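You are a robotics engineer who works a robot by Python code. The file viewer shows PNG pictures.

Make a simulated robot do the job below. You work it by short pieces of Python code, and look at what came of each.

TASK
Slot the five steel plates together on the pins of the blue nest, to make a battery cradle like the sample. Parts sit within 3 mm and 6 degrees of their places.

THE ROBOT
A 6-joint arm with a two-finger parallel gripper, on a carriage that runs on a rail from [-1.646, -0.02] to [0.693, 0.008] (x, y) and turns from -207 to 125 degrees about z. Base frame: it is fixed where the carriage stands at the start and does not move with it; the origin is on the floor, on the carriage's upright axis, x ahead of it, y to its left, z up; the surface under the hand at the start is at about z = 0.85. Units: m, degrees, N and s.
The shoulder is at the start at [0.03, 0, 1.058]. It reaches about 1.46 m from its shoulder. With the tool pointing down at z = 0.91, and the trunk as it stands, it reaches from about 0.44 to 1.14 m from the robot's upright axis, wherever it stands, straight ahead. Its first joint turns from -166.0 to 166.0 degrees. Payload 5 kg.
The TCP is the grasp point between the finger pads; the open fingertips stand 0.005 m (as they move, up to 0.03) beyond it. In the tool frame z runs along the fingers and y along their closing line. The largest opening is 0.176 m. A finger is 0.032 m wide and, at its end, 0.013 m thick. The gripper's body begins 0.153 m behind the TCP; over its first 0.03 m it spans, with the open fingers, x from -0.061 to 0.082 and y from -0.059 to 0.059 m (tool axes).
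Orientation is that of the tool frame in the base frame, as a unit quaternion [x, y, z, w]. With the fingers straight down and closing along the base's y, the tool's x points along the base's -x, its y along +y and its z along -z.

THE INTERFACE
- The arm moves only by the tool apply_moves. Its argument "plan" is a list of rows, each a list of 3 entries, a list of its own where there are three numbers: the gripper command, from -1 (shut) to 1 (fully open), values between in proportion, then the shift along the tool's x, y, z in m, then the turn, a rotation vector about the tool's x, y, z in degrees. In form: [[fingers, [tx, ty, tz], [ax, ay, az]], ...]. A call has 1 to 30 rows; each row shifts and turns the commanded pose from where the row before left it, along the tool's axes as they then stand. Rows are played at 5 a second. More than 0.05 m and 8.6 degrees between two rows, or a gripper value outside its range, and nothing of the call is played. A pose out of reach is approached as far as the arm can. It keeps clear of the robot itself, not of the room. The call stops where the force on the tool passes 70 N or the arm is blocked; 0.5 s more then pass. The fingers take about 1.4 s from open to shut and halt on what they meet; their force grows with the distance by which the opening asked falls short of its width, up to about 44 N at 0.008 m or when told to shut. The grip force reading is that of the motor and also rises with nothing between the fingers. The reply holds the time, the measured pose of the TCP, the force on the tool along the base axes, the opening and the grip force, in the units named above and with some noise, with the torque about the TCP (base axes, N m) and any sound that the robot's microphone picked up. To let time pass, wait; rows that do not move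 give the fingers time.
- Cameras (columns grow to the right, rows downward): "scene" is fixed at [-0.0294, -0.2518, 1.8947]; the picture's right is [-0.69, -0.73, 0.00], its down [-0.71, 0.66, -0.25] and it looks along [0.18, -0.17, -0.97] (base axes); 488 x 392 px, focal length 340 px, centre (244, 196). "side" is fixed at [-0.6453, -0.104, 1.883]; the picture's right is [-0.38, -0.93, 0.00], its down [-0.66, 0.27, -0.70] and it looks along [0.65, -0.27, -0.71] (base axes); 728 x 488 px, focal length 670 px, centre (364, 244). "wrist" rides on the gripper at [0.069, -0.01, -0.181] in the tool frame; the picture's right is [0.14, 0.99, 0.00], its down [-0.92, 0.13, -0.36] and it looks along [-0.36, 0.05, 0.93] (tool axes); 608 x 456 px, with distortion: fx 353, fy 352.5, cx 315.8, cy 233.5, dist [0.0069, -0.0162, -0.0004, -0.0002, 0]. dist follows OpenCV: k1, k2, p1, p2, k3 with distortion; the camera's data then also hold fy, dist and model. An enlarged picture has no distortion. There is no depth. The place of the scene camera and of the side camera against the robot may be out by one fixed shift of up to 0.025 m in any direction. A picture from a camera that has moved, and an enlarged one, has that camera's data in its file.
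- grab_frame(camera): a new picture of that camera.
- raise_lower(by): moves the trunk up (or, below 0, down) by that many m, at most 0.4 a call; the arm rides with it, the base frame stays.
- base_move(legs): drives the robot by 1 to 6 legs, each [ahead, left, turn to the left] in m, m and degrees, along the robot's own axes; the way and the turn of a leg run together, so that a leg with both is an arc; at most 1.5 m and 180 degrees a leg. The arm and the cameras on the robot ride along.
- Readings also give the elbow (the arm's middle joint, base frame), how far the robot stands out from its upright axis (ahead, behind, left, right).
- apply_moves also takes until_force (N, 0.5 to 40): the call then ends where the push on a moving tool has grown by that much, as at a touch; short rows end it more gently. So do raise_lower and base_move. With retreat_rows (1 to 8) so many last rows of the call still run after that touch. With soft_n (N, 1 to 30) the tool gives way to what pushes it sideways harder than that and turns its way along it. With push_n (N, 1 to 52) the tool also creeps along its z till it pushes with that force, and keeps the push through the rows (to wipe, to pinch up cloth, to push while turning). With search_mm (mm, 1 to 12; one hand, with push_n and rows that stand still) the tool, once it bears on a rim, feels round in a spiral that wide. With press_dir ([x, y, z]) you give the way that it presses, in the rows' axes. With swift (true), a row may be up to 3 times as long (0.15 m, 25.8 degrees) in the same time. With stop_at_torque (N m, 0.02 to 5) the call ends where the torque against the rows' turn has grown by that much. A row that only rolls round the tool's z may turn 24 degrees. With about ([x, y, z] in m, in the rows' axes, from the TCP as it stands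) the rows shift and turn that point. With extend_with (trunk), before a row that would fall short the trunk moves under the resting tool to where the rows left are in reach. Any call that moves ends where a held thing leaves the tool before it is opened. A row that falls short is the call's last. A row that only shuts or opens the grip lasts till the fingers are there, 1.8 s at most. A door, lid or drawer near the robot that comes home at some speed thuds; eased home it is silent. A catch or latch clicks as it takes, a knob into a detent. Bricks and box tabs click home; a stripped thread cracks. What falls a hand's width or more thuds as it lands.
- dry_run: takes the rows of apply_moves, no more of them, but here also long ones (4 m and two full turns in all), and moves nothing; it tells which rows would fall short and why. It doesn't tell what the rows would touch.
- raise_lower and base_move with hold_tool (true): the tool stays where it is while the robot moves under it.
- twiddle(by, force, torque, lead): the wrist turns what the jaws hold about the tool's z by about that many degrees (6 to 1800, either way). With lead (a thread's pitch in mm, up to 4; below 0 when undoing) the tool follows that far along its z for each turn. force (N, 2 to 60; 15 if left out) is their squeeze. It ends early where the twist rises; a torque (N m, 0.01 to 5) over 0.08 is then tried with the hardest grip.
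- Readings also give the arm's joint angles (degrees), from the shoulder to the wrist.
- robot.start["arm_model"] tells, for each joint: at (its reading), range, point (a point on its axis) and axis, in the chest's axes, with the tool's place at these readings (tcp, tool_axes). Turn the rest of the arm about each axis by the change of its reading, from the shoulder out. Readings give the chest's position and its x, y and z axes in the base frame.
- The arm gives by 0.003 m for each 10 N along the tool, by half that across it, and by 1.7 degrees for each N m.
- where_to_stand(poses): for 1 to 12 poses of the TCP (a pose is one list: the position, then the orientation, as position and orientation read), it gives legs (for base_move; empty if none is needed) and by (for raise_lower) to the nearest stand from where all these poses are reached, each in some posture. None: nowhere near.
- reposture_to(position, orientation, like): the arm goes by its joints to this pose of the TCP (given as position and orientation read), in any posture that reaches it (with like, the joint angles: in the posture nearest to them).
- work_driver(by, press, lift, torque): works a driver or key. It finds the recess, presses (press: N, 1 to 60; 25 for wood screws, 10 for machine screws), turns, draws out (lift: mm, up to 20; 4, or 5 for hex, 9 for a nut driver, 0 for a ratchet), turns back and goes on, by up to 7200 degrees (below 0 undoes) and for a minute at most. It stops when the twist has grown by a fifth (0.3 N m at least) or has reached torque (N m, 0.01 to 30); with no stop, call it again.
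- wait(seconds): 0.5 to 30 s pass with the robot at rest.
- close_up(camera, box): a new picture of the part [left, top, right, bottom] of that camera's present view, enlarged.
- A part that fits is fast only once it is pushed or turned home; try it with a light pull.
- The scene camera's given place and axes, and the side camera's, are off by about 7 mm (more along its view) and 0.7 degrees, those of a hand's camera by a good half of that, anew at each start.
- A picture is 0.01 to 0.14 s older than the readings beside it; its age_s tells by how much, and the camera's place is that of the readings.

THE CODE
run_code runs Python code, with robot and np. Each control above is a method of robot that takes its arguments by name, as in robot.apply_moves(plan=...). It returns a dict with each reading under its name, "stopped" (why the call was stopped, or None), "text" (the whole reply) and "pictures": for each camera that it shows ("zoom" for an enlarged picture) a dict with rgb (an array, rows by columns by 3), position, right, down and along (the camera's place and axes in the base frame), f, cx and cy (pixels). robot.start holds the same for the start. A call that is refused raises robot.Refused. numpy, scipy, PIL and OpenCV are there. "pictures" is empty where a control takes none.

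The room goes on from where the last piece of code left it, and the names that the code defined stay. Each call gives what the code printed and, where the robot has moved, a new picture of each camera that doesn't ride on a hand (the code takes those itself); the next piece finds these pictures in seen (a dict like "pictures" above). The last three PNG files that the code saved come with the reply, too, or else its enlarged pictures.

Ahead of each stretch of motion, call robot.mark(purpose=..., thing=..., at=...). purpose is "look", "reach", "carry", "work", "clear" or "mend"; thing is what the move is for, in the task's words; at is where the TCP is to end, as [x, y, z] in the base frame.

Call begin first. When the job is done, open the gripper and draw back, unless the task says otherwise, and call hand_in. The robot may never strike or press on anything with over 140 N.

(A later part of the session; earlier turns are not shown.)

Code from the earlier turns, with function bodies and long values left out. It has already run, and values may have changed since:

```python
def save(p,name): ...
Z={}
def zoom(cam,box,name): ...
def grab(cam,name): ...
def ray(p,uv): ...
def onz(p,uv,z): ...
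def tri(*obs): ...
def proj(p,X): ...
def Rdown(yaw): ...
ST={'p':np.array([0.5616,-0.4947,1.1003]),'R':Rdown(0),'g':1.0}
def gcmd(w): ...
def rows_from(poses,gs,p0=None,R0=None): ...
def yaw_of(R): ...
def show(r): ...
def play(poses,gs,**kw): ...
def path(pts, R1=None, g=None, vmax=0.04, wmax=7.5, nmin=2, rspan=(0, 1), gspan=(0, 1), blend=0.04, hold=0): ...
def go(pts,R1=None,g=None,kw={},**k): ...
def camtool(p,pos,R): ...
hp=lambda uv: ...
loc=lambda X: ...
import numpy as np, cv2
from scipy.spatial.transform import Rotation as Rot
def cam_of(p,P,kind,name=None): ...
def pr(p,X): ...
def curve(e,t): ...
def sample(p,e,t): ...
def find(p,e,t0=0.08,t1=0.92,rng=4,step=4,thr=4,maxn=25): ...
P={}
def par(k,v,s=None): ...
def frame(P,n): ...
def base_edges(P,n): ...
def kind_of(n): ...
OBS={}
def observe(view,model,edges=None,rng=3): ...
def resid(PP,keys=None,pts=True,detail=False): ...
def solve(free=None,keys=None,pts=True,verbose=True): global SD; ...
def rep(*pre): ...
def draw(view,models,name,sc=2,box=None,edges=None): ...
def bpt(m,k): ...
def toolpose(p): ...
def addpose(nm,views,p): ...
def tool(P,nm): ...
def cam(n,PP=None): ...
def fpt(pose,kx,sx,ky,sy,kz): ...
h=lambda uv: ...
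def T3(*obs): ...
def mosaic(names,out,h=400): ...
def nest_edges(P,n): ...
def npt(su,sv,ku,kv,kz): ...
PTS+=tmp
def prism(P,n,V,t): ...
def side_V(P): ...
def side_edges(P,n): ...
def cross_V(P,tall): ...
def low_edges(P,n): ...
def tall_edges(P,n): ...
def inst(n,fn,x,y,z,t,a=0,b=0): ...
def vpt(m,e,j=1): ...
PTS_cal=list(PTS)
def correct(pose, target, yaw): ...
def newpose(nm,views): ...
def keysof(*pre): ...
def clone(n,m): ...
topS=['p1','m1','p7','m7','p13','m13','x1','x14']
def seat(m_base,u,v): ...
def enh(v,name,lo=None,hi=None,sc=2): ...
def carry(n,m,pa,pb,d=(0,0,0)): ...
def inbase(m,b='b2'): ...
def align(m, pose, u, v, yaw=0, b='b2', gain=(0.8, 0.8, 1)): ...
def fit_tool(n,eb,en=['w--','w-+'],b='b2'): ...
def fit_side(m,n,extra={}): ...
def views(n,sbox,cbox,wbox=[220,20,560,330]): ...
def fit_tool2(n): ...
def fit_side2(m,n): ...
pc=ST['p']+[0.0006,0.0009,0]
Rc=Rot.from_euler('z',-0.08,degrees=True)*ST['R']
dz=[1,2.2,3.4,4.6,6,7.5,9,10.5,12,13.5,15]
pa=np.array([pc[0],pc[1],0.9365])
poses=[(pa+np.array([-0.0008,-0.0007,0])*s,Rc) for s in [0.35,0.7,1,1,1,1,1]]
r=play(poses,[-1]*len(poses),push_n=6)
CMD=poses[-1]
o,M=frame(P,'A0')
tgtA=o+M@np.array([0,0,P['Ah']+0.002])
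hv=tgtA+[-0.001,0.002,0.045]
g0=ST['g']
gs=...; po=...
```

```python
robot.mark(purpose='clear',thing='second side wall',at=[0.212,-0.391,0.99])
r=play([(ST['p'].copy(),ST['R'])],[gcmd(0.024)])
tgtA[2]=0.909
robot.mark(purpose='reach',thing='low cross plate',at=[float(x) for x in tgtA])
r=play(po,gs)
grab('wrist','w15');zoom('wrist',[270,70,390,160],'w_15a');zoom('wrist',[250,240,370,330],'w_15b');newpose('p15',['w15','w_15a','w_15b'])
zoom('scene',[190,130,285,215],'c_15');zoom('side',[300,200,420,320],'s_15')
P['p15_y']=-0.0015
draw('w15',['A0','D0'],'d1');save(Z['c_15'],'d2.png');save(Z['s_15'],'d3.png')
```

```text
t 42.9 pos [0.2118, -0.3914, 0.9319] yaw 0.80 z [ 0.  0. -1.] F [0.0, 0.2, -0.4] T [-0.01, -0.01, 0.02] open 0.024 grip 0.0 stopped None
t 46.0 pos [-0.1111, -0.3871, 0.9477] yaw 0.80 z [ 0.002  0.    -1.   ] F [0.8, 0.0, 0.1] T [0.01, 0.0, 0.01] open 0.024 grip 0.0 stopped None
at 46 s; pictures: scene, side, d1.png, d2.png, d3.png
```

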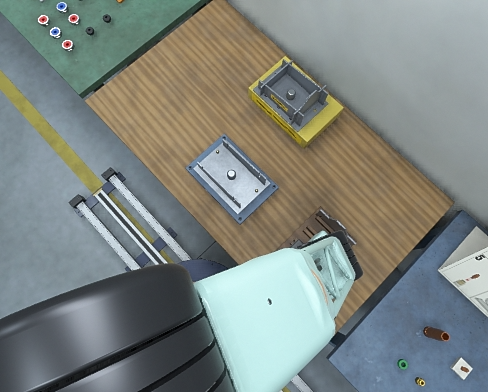

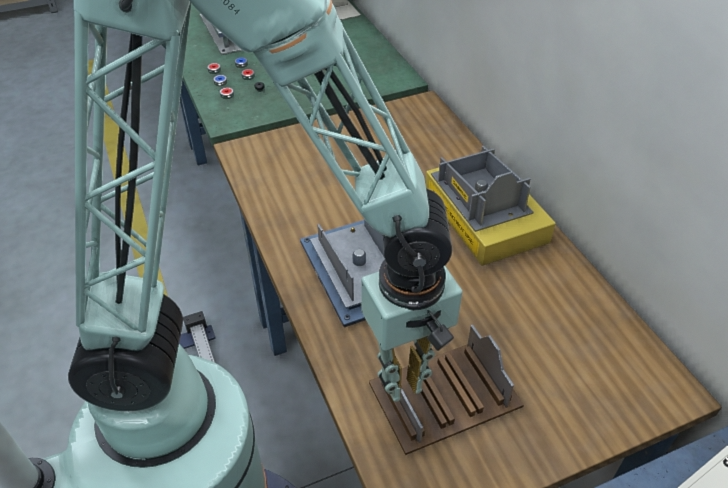

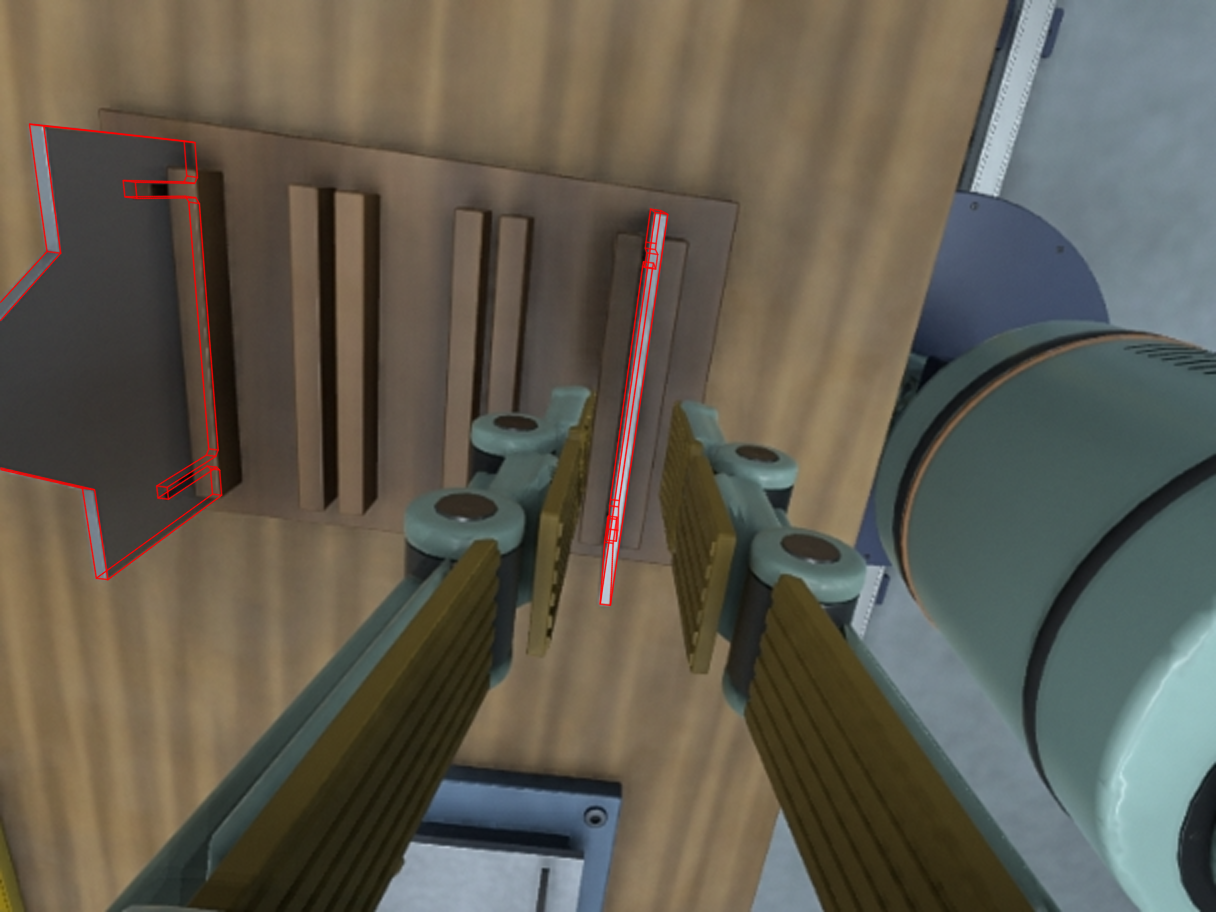

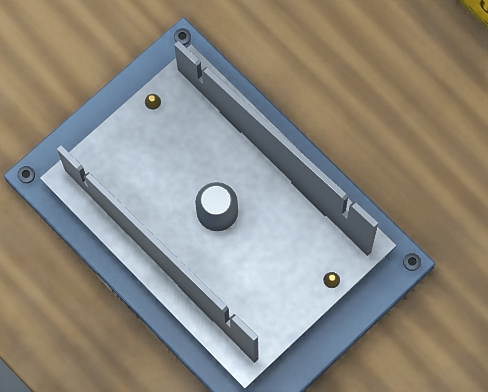

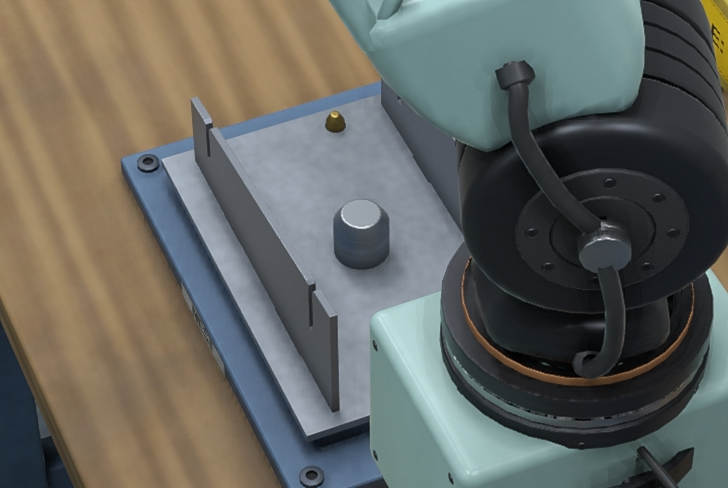

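```python
for it in range(2):
    observe('w15','D0',['m19','p19','x0','p0','p14','m15','p15'],rng=2)
    observe('w15','A0',['p15','m15','x0','x15'],rng=2)
    solve(keysof('p15'),keys=[k for k in OBS if k[0]=='w15'],pts=False,verbose=it)
print(tool(P,'p15'),ST['p'])
clone('C4','C3')
for it in range(2):
    observe('s_15','C4',topS+['p0','m0','p14'],rng=2.5);observe('c_15','C4',topS+['m0','p14','p15','p19','p23'],rng=2)
    solve(keysof('C4'),keys=[('s_15','C4'),('c_15','C4')],pts=False,verbose=it)
inbase('C4');inbase('B4')
pc=ST['p']+(tgtA-tool(P,'p15')[0])*[0.7,0.7,1]; print(pc-ST['p'])
robot.mark(purpose='reach',thing='low cross plate',at=[float(x) for x in tgtA])
po,gs=path([pc],None,gcmd(0.018),vmax=0.016)
po+=[po[-1]];gs+=[-1.0]
r=play(po,gs)
grab('wrist','w16');zoom('wrist',[270,70,390,160],'w_16a');zoom('wrist',[250,270,370,360],'w_16b');newpose('p16',['w16','w_16a','w_16b'])
P['p16_y']=-0.0015
draw('w16',['A0','D0'],'d1');zoom('side',[360,340,460,450],'s_16')
```

```text
('w15', 'D0') 80 med 0.16 rms 0.22
('w15', 'A0') 54 med 0.08 rms 0.11
(array([-0.1113, -0.388 ,  0.9483]), array([[-0.9998, -0.0174,  0.0032],
       [-0.0174,  0.9998,  0.0002],
       [-0.0032,  0.0001, -1.    ]])) [-0.1128 -0.3858  0.951 ]
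('s_15', 'C4') 114 med 0.14 rms 0.44
('c_15', 'C4') 126 med 0.11 rms 0.43
C4 in base mm [ 0.2191 52.2022 -0.1493] rot [0.0697 0.0079 0.1424]
B4 in base mm [  0.2213 -52.0917   0.1808] rot [-0.0152  0.1282  0.1778]
[-0.0004  0.0002 -0.0393]
t 48.0 pos [-0.1119, -0.3857, 0.9091] yaw 0.69 z [ 0.002  0.    -1.   ] F [-0.1, 0.0, 0.1] T [-0.04, -0.09, -0.05] open 0.004 grip 39.5 stopped None
at 48 s; pictures: scene, side, w_16b.png, d1.png, s_16.png
```

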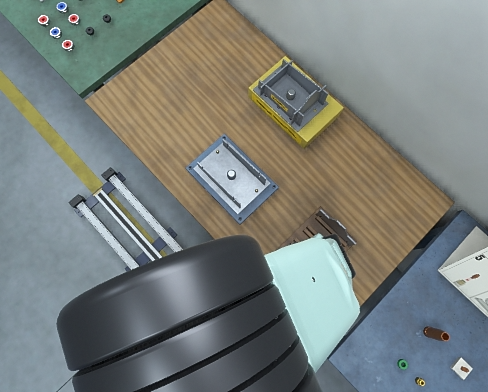

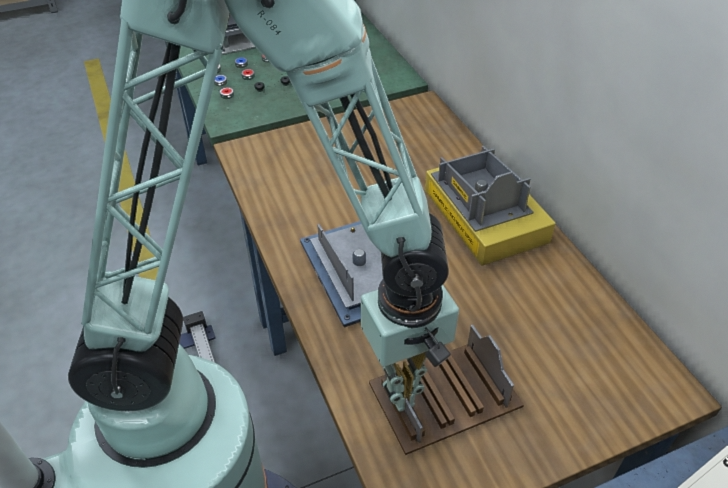

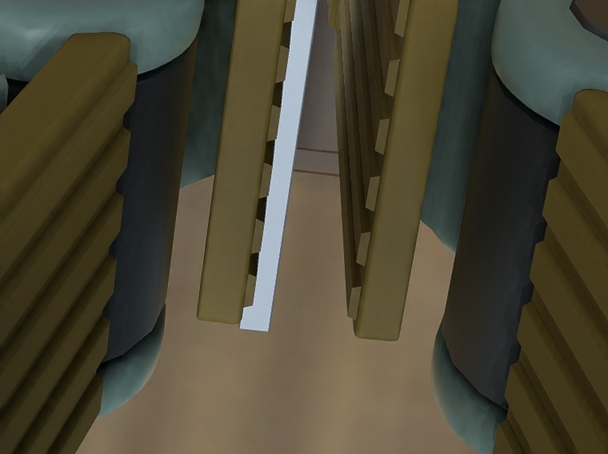

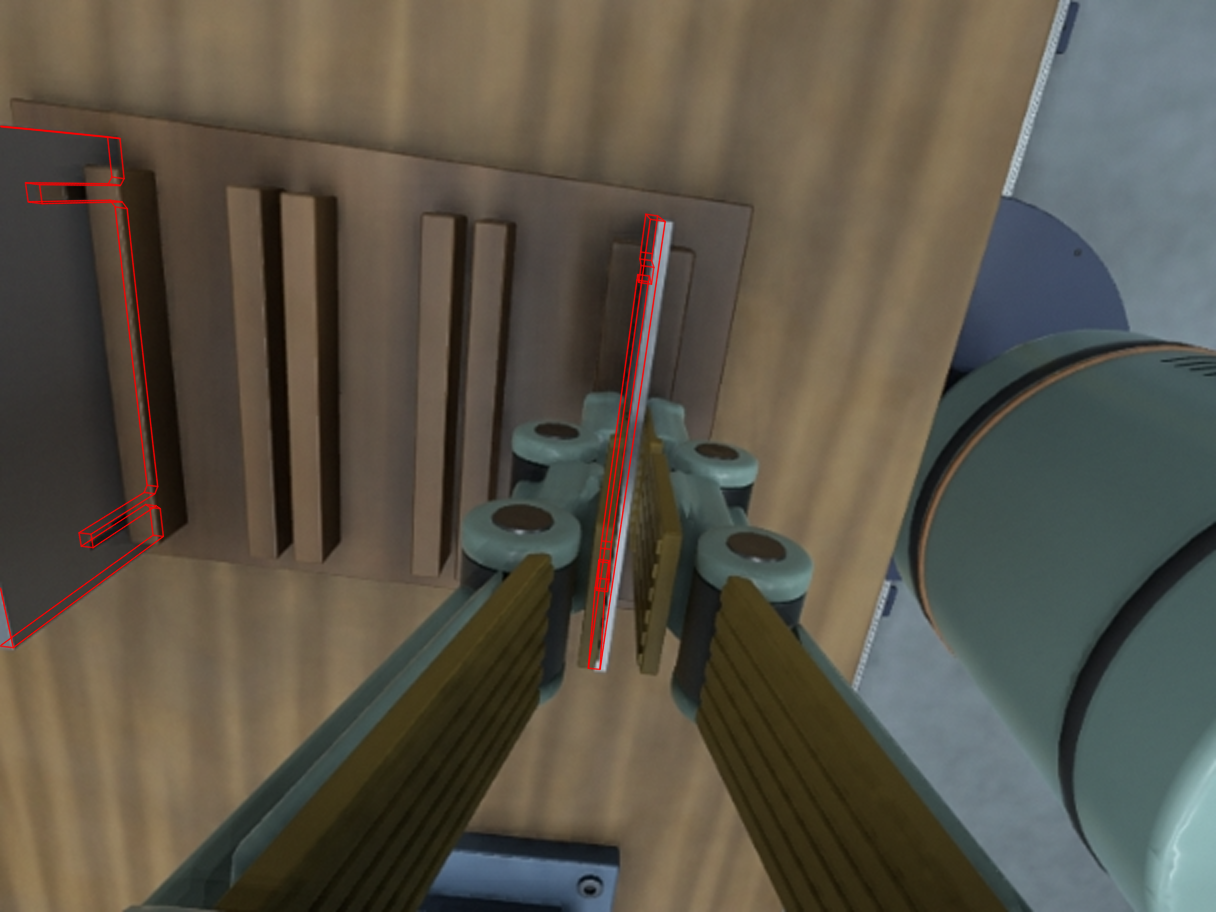

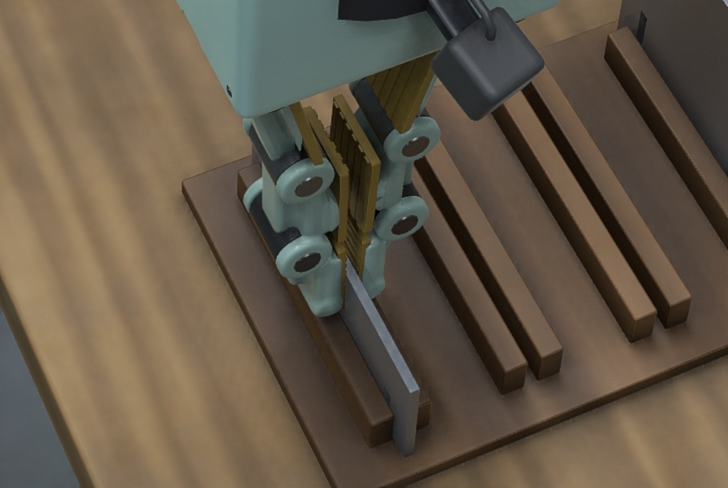

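```python
tgt=seat('b2',P['wsu']+0.0002,0)+[0,0,0.054]
hov=tgt+[-0.0012,0.0018,0.0025+0.053]
print(tgt,hov)
robot.mark(purpose='carry',thing='low cross plate',at=[float(x) for x in tgt])
po,gs=path([[ST['p'][0],ST['p'][1],1.025],[0.06,-0.43,1.025],[hov[0],hov[1],1.025],hov],Rdown(90.85),vmax=0.035,rspan=(0.17,0.88),hold=2,blend=0.045)
print(len(po),robot.dry_run(plan=rows_from(po,gs))['text'])
r=play(po,gs)
def viewsx(n,sbox,cbox,abox=[270,70,390,160],bbox=[250,270,370,360],wbox=[200,40,600,340]):
    grab('wrist','w%d'%n); zoom('wrist',abox,'w_%da'%n);zoom('wrist',bbox,'w_%db'%n); zoom('wrist',wbox,'w_%dc'%n)
    zoom('side',sbox,'s_%d'%n); zoom('scene',cbox,'c_%d'%n)
    newpose('p%d'%n,['w%d'%n,'w_%da'%n,'w_%db'%n,'w_%dc'%n])
viewsx(17,[305,185,395,255],[185,130,255,190])
draw('w_17c',['b2','B4','C4'],'d1');draw('s_17',[],'d2');save(Z['c_17'],'d3.png')
```

```text
[ 0.2877 -0.4421  0.9281] [ 0.2865 -0.4403  0.9836]
22 every row is in reach
t 52.5 pos [0.2876, -0.4415, 0.9833] yaw 90.57 z [ 0.  0. -1.] F [0.2, 0.1, -1.2] T [0.01, 0.02, 0.01] open 0.004 grip 39.7 stopped None
at 53 s; pictures: scene, side, d1.png, d2.png, d3.png
```

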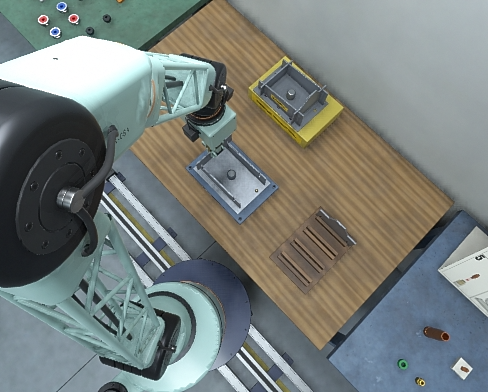

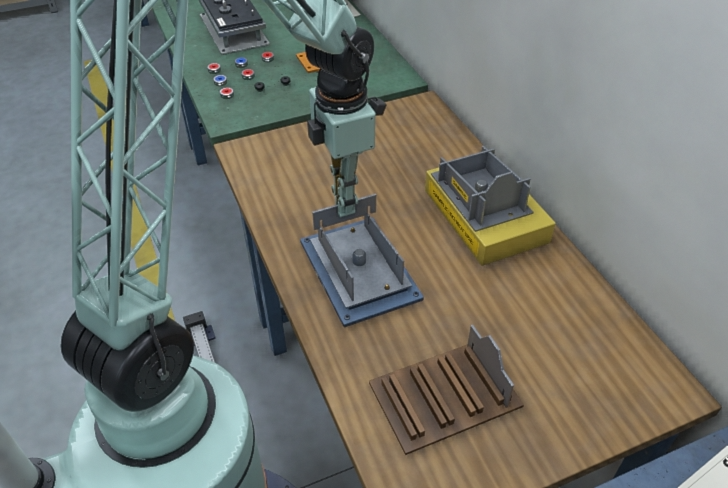

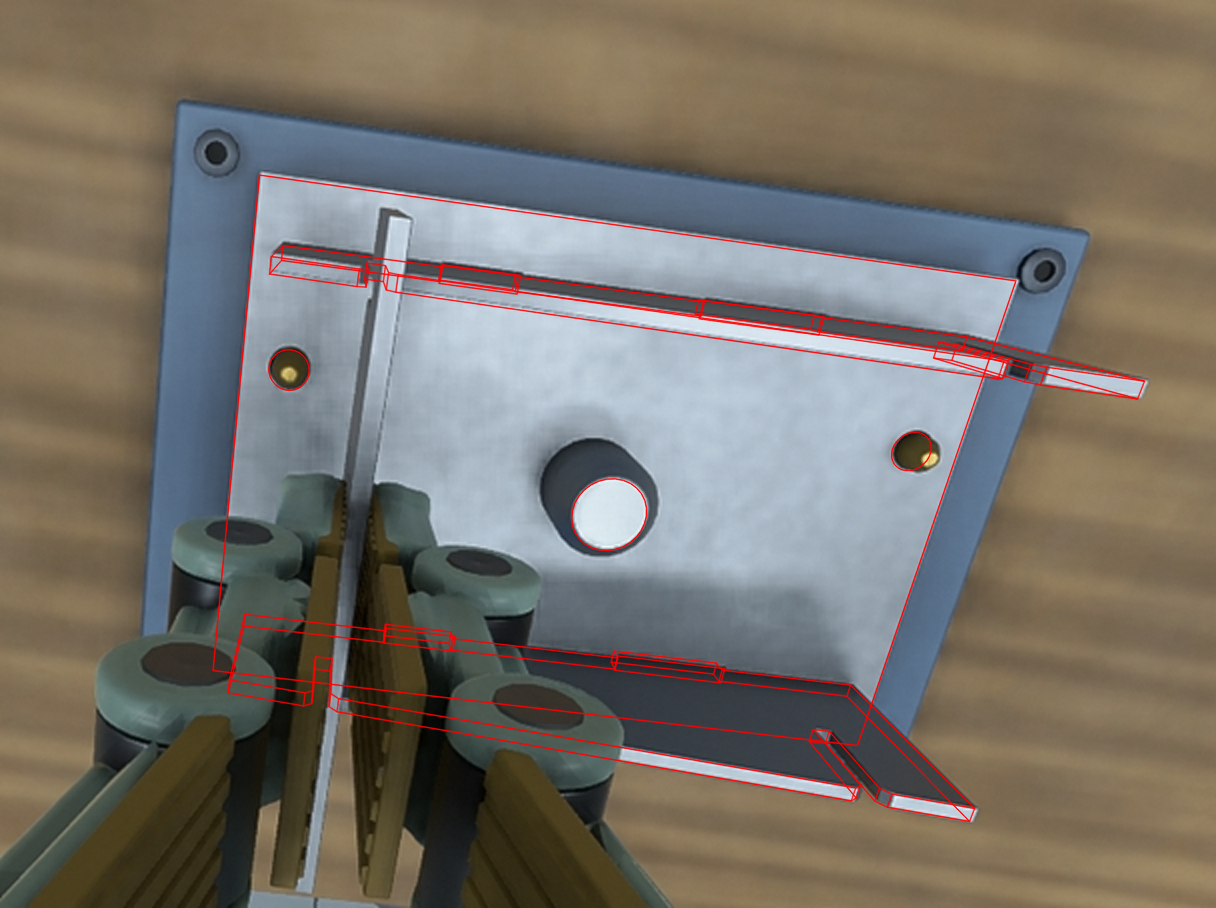

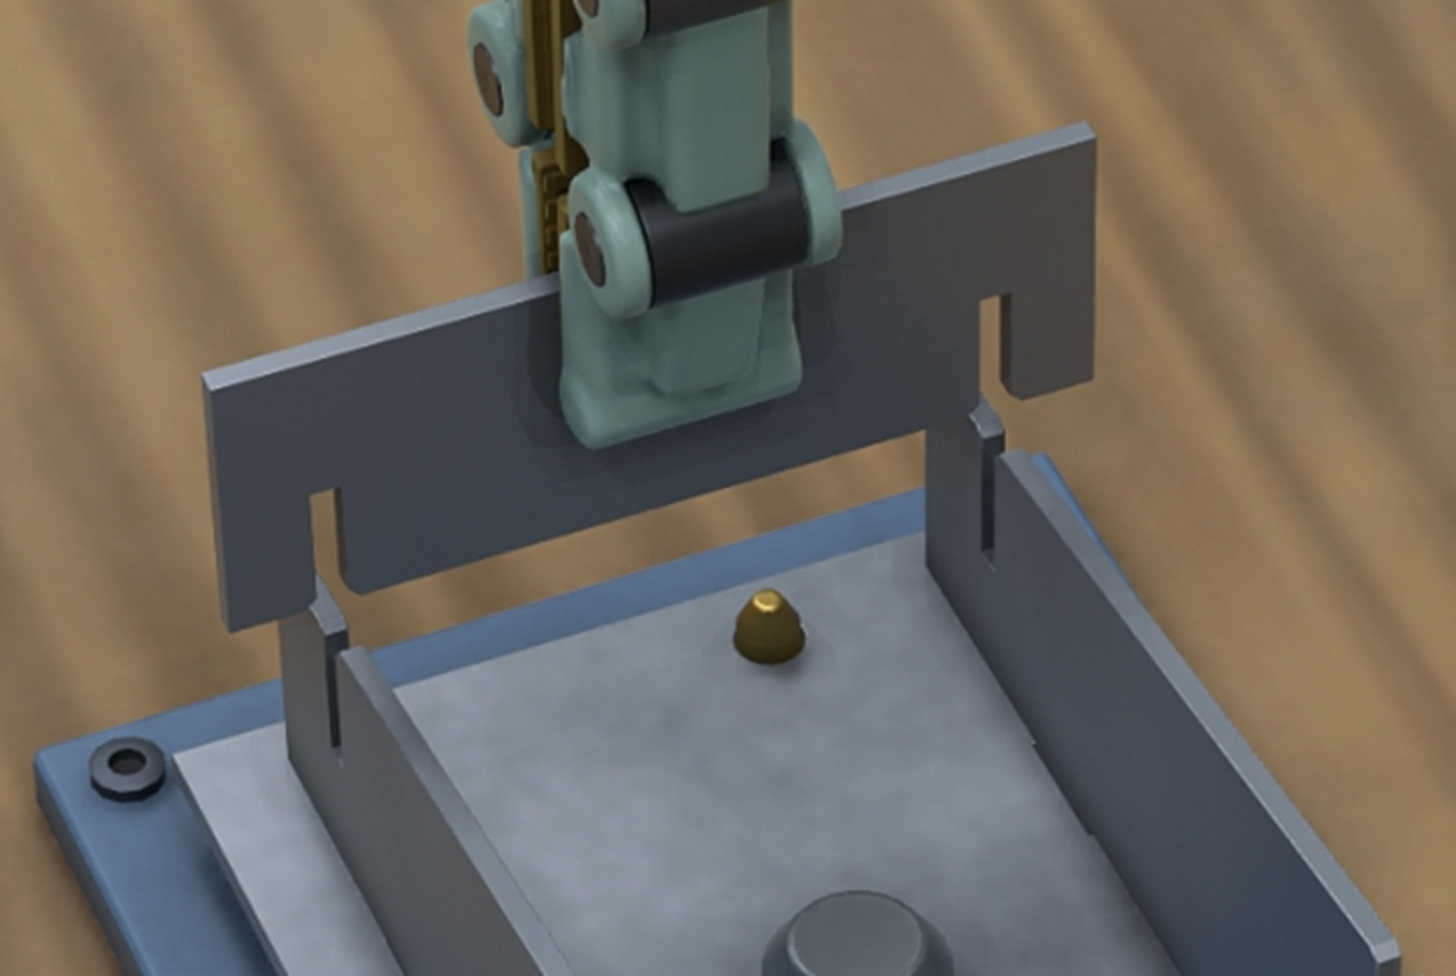

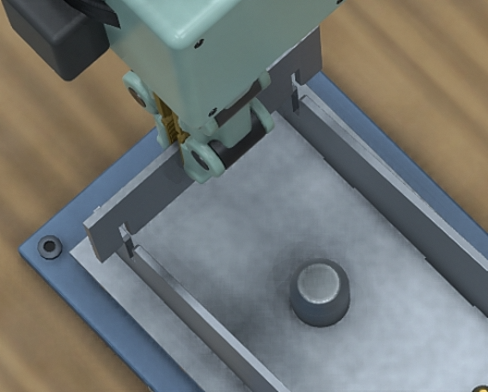

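```python
def fit_tool3(n,eb,en,eB,eC):
    v='w_%dc'%n; pn='p%d'%n
    for it in range(3):
        rg=[4,2.5,2][it]
        observe(v,'b2',eb,rng=rg);observe(v,'n',en,rng=min(rg,3))
        ks=[(v,'b2'),(v,'n')]
        if it: observe(v,'B4',eB,rng=rg);observe(v,'C4',eC,rng=rg);ks+=[(v,'B4'),(v,'C4')]
        solve(keysof(pn),keys=ks,pts=False,verbose=it==2)
    print(tool(P,pn))
F17=(['-v',('+u',0.03,0.6),('-u',0.3,0.85),'k'],['w+-','w--'],['p1','m1','x1',('m7',0.05,0.9),('m23',0.1,0.9),'m19'],['p1','m1','x1',('m7',0.03,0.35),('p7',0.03,0.35),'m0','m23'])
fit_tool3(17,*F17)
inst('A1',low_edges,0.2877,-0.4421,0.929,90.88)
tmp=[]
for v,L in [('s_17',{'p15':(212,391),'m15':(201,375),'p0':(1098,138),'m0':(1086,121),'p1':(1094,379),'p14':(229,633),'p4':(1011,293),'p5':(980,301),'p10':(341,487),'p11':(310,494)})]:
    for e,uv in L.items(): tmp.append((v,vpt('A1',e),h(uv),1.0))
for v,L in [('w_17c',{'m0':(391,216),'p0':(412,219),'p15':(310,892)})]:
    for e,uv in L.items(): tmp.append((v,vpt('A1',e),h(uv),1.0))
PTS[:]=tmp; solve(keysof('A1')+['Ah','As'],keys=[]); PTS[:]=PTS_cal
def fit_low(m,n,extra=[],es=None):
    for it in range(3):
        observe('w_%da'%n,m,[('p15',0.72,0.98),('m15',0.72,0.98),'x0','m0','m1'],rng=3.5)
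        observe('w_%db'%n,m,[('p15',0.02,0.35),'x15'],rng=3.5)
        observe('s_%d'%n,m,es or [('m15',0.02,0.35),('m15',0.75,0.98),('p15',0.02,0.35),('p15',0.75,0.98),'p0','m14','p1',('p7',0.12,0.95),('p13',0.5,0.95),'p5','p11','p4','p10','m3','m9'],rng=2.5)
        observe('c_%d'%n,m,[('m15',0.02,0.3),('p15',0.02,0.3),'x15','p14','p13',('p0',0.2,0.9)],rng=2.5)
        solve(keysof(m,'p%d'%n)+extra,keys=[k for k in OBS if k[1]==m or k[0]=='w_%dc'%n],pts=False,verbose=it==2)
    rep(m+'_','p%d_'%n,*extra);print(tool(P,'p%d'%n));inbase2(m)
def inbase2(m,b='b2'):
    o,M=frame(P,m);ob,Mb=frame(P,b); print(m,'in base mm',Mb.T@(o-ob)*1000,'rot',Rot.from_matrix(Mb.T@M@Rot.from_euler('z',-90,degrees=True).as_matrix()).as_rotvec(degrees=True))
fit_low('A1',17,['Ah','As','xsu','xsw'])
draw('w_17a',['A1','B4'],'d1');draw('s_17',['A1','B4','C4'],'d2');draw('c_17',['A1'],'d3')
```

```text
('w_17c', 'b2') 100 med 0.20 rms 0.21
('w_17c', 'n') 15 med 0.12 rms 0.22
('w_17c', 'B4') 81 med 0.17 rms 0.22
('w_17c', 'C4') 95 med 0.14 rms 0.24
(array([ 0.288 , -0.4409,  0.9832]), array([[ 0.0113, -0.9999,  0.    ],
       [-0.9999, -0.0113,  0.0039],
       [-0.0039, -0.0001, -1.    ]]))
('s_17', 'pts') 20 med 0.19 rms 0.39
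('w_17c', 'pts') 6 med 0.36 rms 0.37
('w_17c', 'b2') 100 med 0.18 rms 0.20
('w_17c', 'n') 15 med 0.05 rms 0.11
('w_17c', 'B4') 81 med 0.12 rms 0.23
('w_17c', 'C4') 95 med 0.21 rms 0.31
('w_17a', 'A1') 43 med 0.59 rms 0.72
('w_17b', 'A1') 26 med 0.09 rms 0.20
('s_17', 'A1') 226 med 0.16 rms 0.21
('c_17', 'A1') 61 med 0.14 rms 0.91
xsu 51.92(0.03); xsw 2.40(0.03); Ah 47.87(0.06); As 22.44(0.15); p17_x -0.01(0.06); p17_y 0.51(0.04); p17_z -0.39(0.10); p17_a 0.17(0.03); p17_b -0.05(0.03); p17_c 0.11(0.02); A1_x 288.16(0.04); A1_y -440.53(0.03); A1_z 928.64(0.06); A1_t 90.68(0.02); A1_a -0.34(0.05); A1_b 0.02(0.03)
(array([ 0.2879, -0.4409,  0.9835]), array([[ 0.0116, -0.9999,  0.0017],
       [-0.9999, -0.0116,  0.0037],
       [-0.0037, -0.0018, -1.    ]]))
A1 in base mm [68.7939  1.6363 54.5082] rot [-0.0775 -0.3394 -0.2   ]
at 53 s; pictures: d1.png, d2.png, d3.png
```

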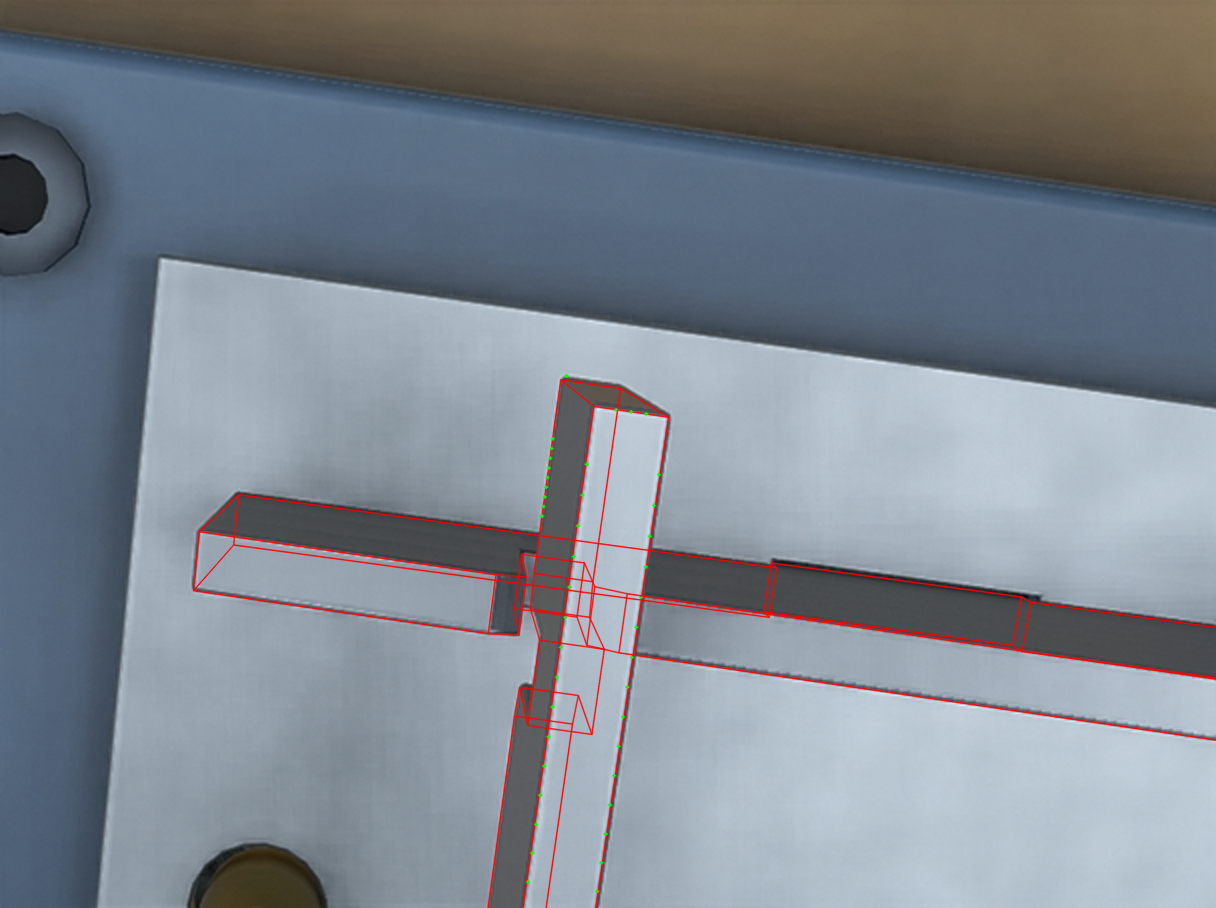

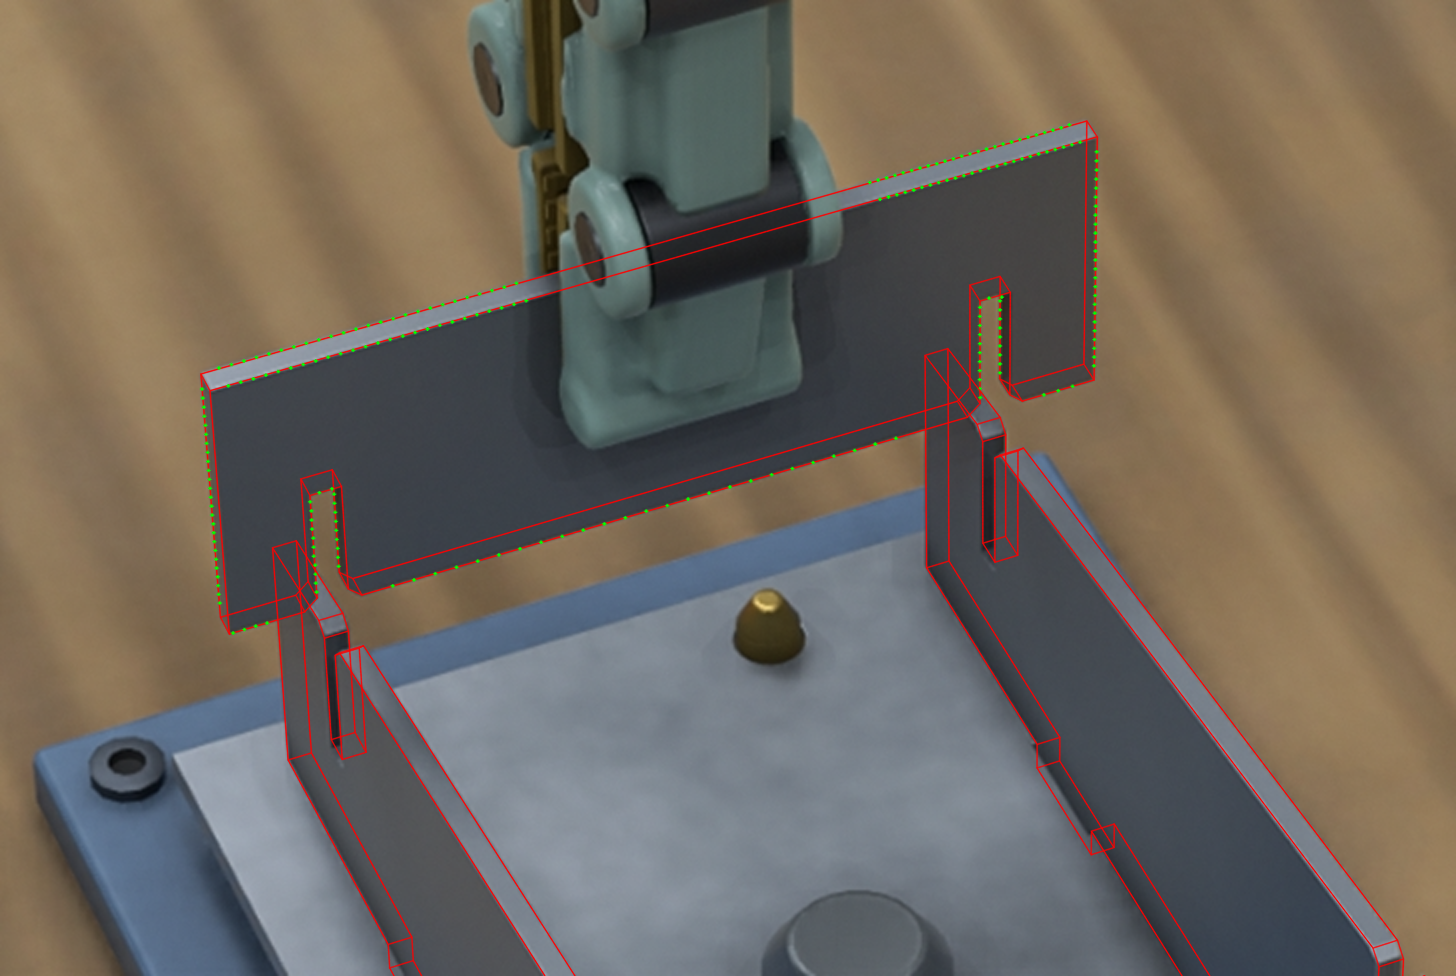

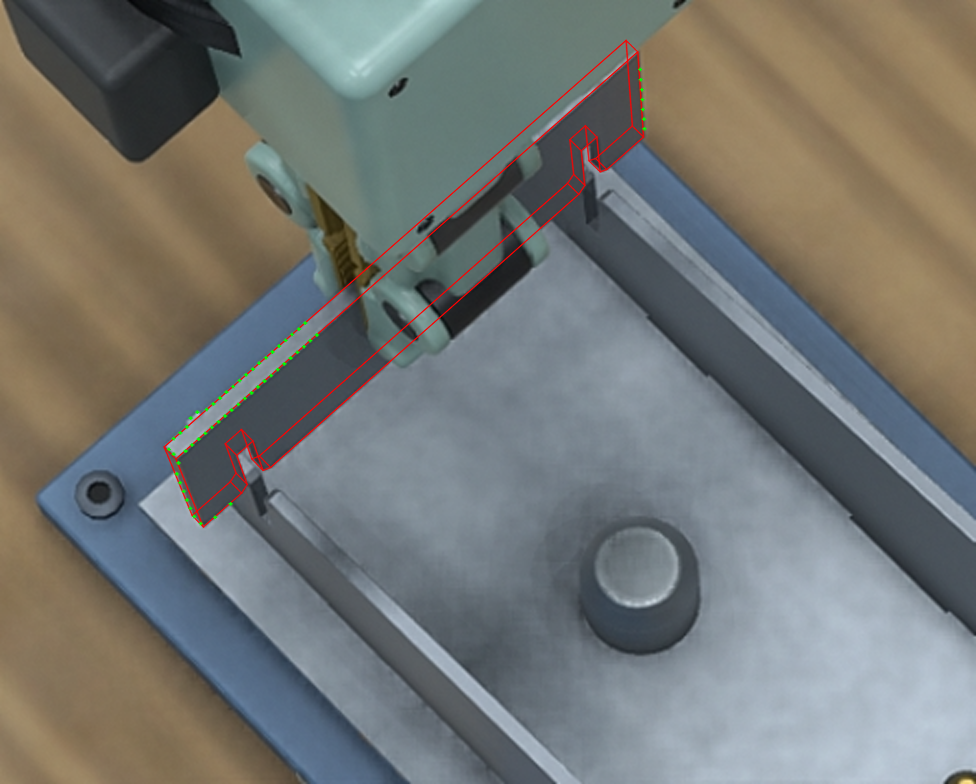

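```python
pc=ST['p']+[-0.0004,-0.0012,0]; Rc=Rot.from_euler('z',0.12,degrees=True)*ST['R']
robot.mark(purpose='carry',thing='low cross plate',at=[0.2877,-0.442,0.929])
dz=[2,6,11,16,21,25,28,31,34,38,42,46,50,53,55,57,59,60.5]
r=play([(pc-[0,0,d/1000],Rc) for d in dz],[-1]*len(dz),until_force=10)
viewsx(18,[305,195,395,265],[185,130,255,190])
draw('w_18c',['b2','B4','C4'],'d1');draw('s_18',[],'d2');save(Z['c_18'],'d3.png')
```

```text
t 56.5 pos [0.2878, -0.4426, 0.9289] yaw 90.97 z [ 0.0014  0.0014 -1.    ] F [0.5, 0.5, -2.0] T [0.03, 0.03, -0.02] open 0.004 grip 39.8 stopped stopped in row 17: the force on the tool changed by as much as was asked; the commanded pose now lies on the row's line, as far along as the tool got
at 56 s; pictures: scene, side, d1.png, d2.png, d3.png
```

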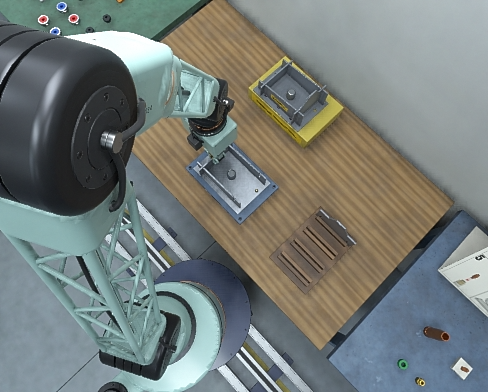

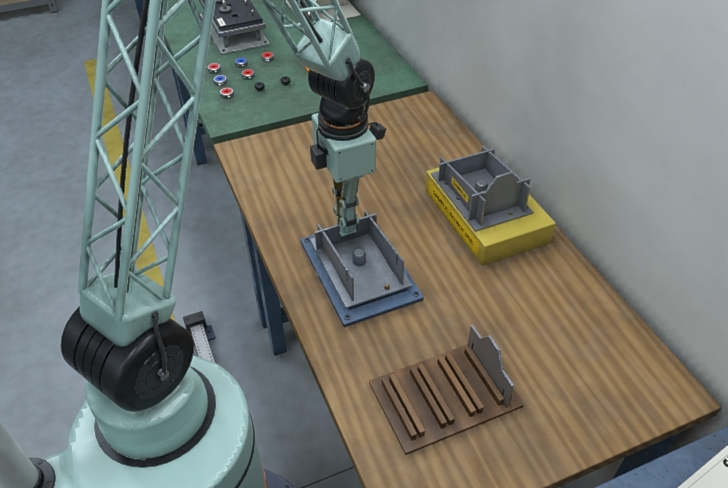

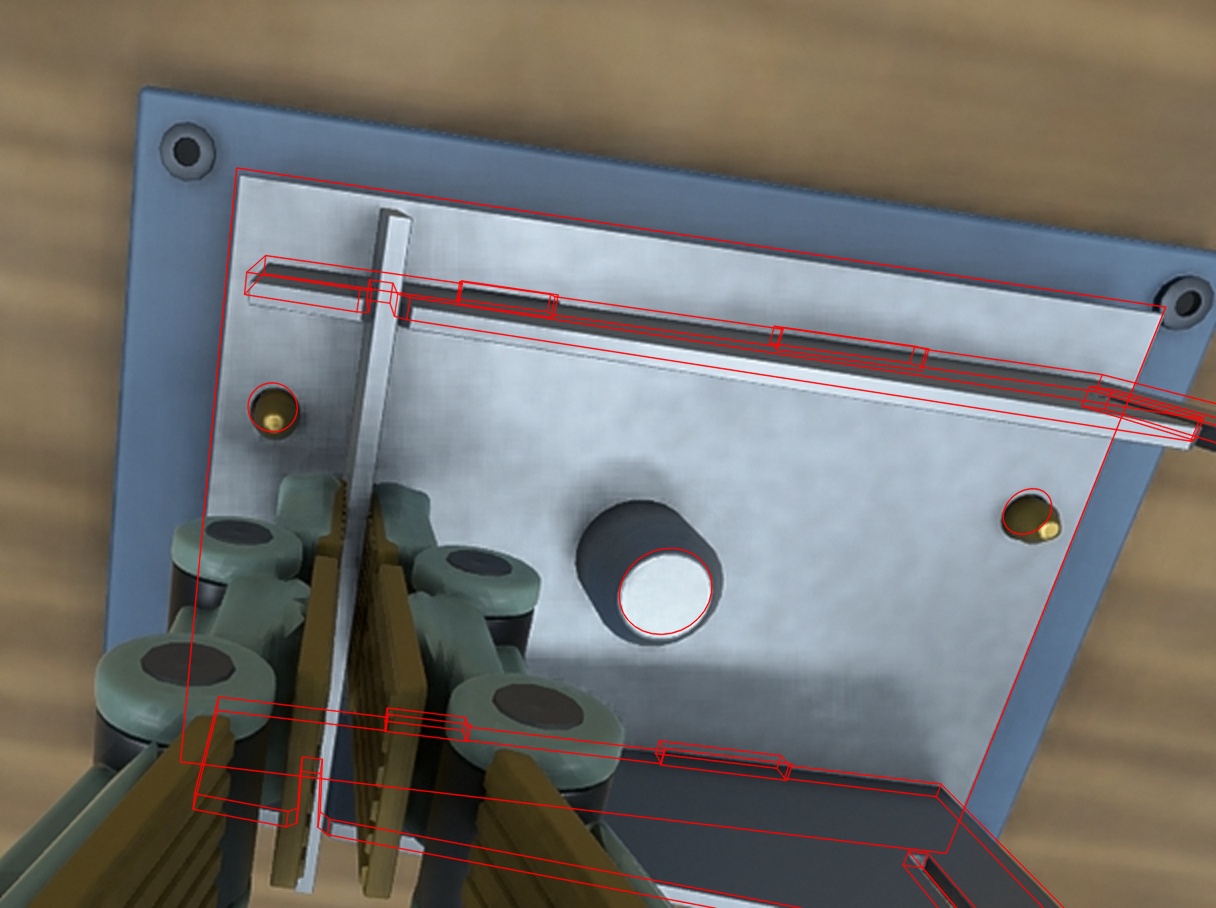

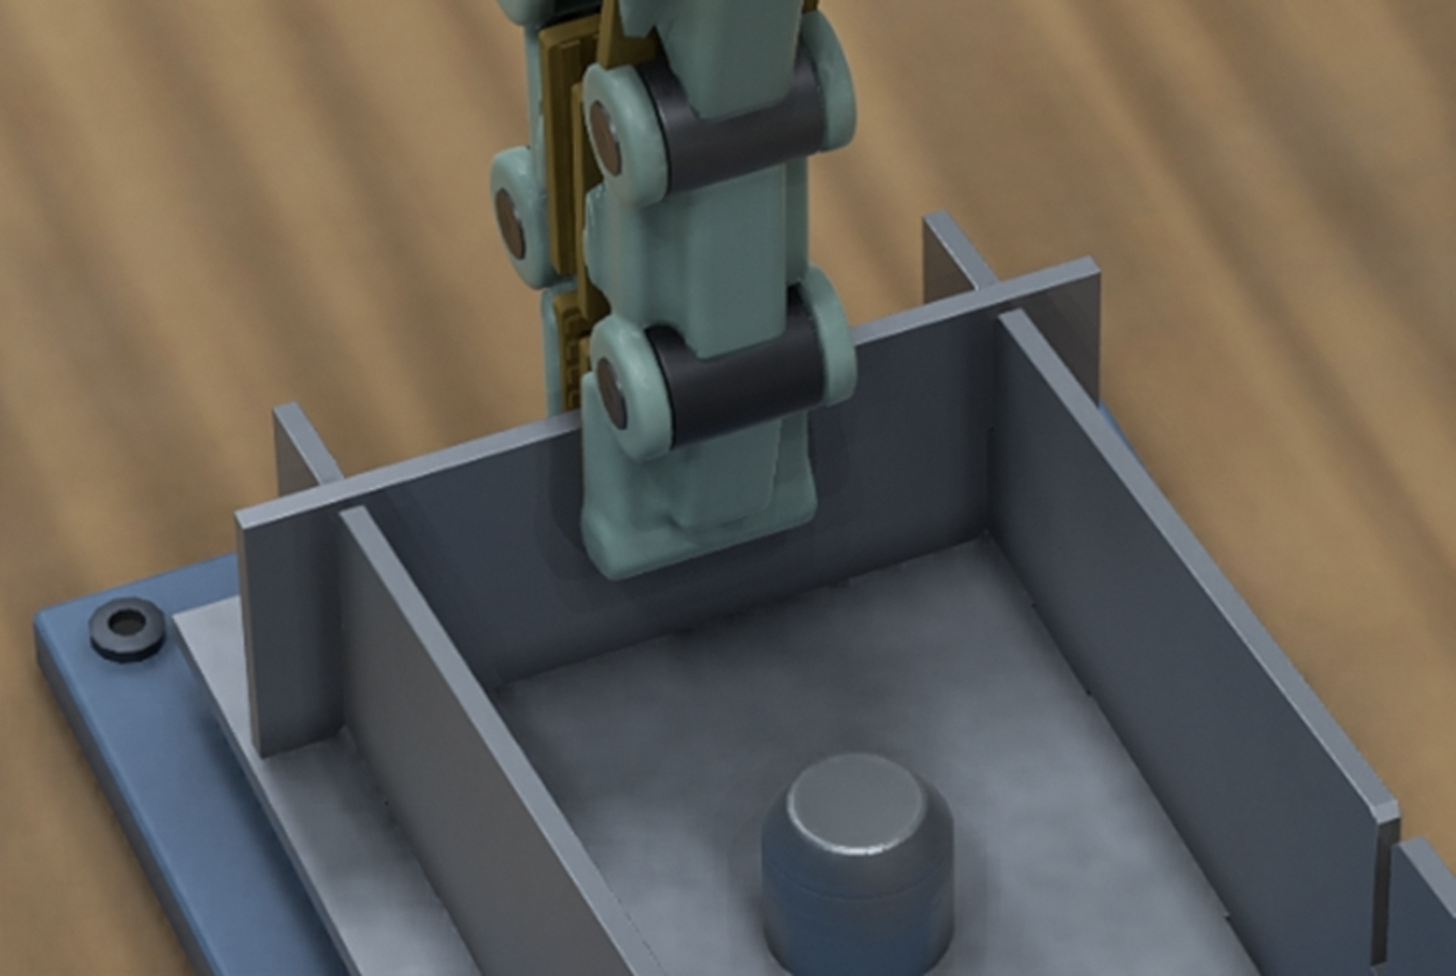

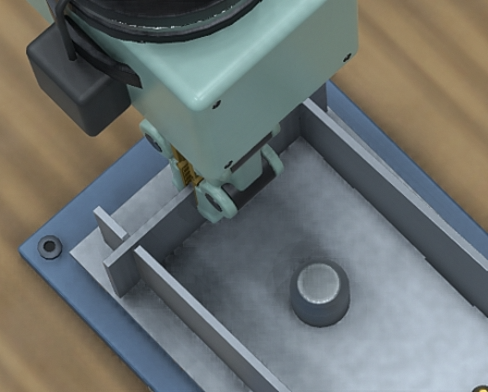

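```python
ST['p']=np.array([pc[0],pc[1],0.929]);ST['R']=Rc
o,M=frame(P,'D0'); tgtD=np.array([o[0]+0.0001,o[1],0.945])
hv=tgtD+[-0.0012,0.002,0.047]
robot.mark(purpose='clear',thing='low cross plate',at=[0.288,-0.442,1.0])
r=play([(ST['p'].copy(),ST['R'])],[gcmd(0.024)])
po,gs=path([[ST['p'][0],ST['p'][1],1.02],[hv[0],hv[1],1.02],hv],Rdown(0.85),gcmd(0.024),vmax=0.04,rspan=(0.14,0.88),hold=1,blend=0.04)
print(len(po),robot.dry_run(plan=rows_from(po,gs))['text'])
robot.mark(purpose='reach',thing='tall cross plate',at=[float(x) for x in tgtD])
r=play(po,gs)
grab('wrist','w19');zoom('wrist',[230,80,410,320],'w_19c');newpose('p19',['w19','w_19c'])
zoom('scene',[190,130,285,215],'c_19');zoom('side',[300,195,420,315],'s_19')
P['p19_y']=-0.001
draw('w_19c',['D0'],'d1');save(Z['c_19'],'d2.png');save(Z['s_19'],'d3.png')
```

```text
t 57.0 pos [0.2878, -0.4424, 0.9288] yaw 90.97 z [ 0.0014  0.0014 -1.    ] F [-0.1, -0.4, -0.3] T [-0.03, 0.02, 0.01] open 0.0239 grip 0.3 stopped None
20 every row is in reach
t 61.3 pos [-0.1091, -0.5512, 0.9911] yaw 0.92 z [ 0.002  0.004 -1.   ] F [0.3, 0.6, 0.1] T [-0.1, -0.03, 0.03] open 0.0239 grip 0.0 stopped None
at 61 s; pictures: scene, side, d1.png, d2.png, d3.png
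```

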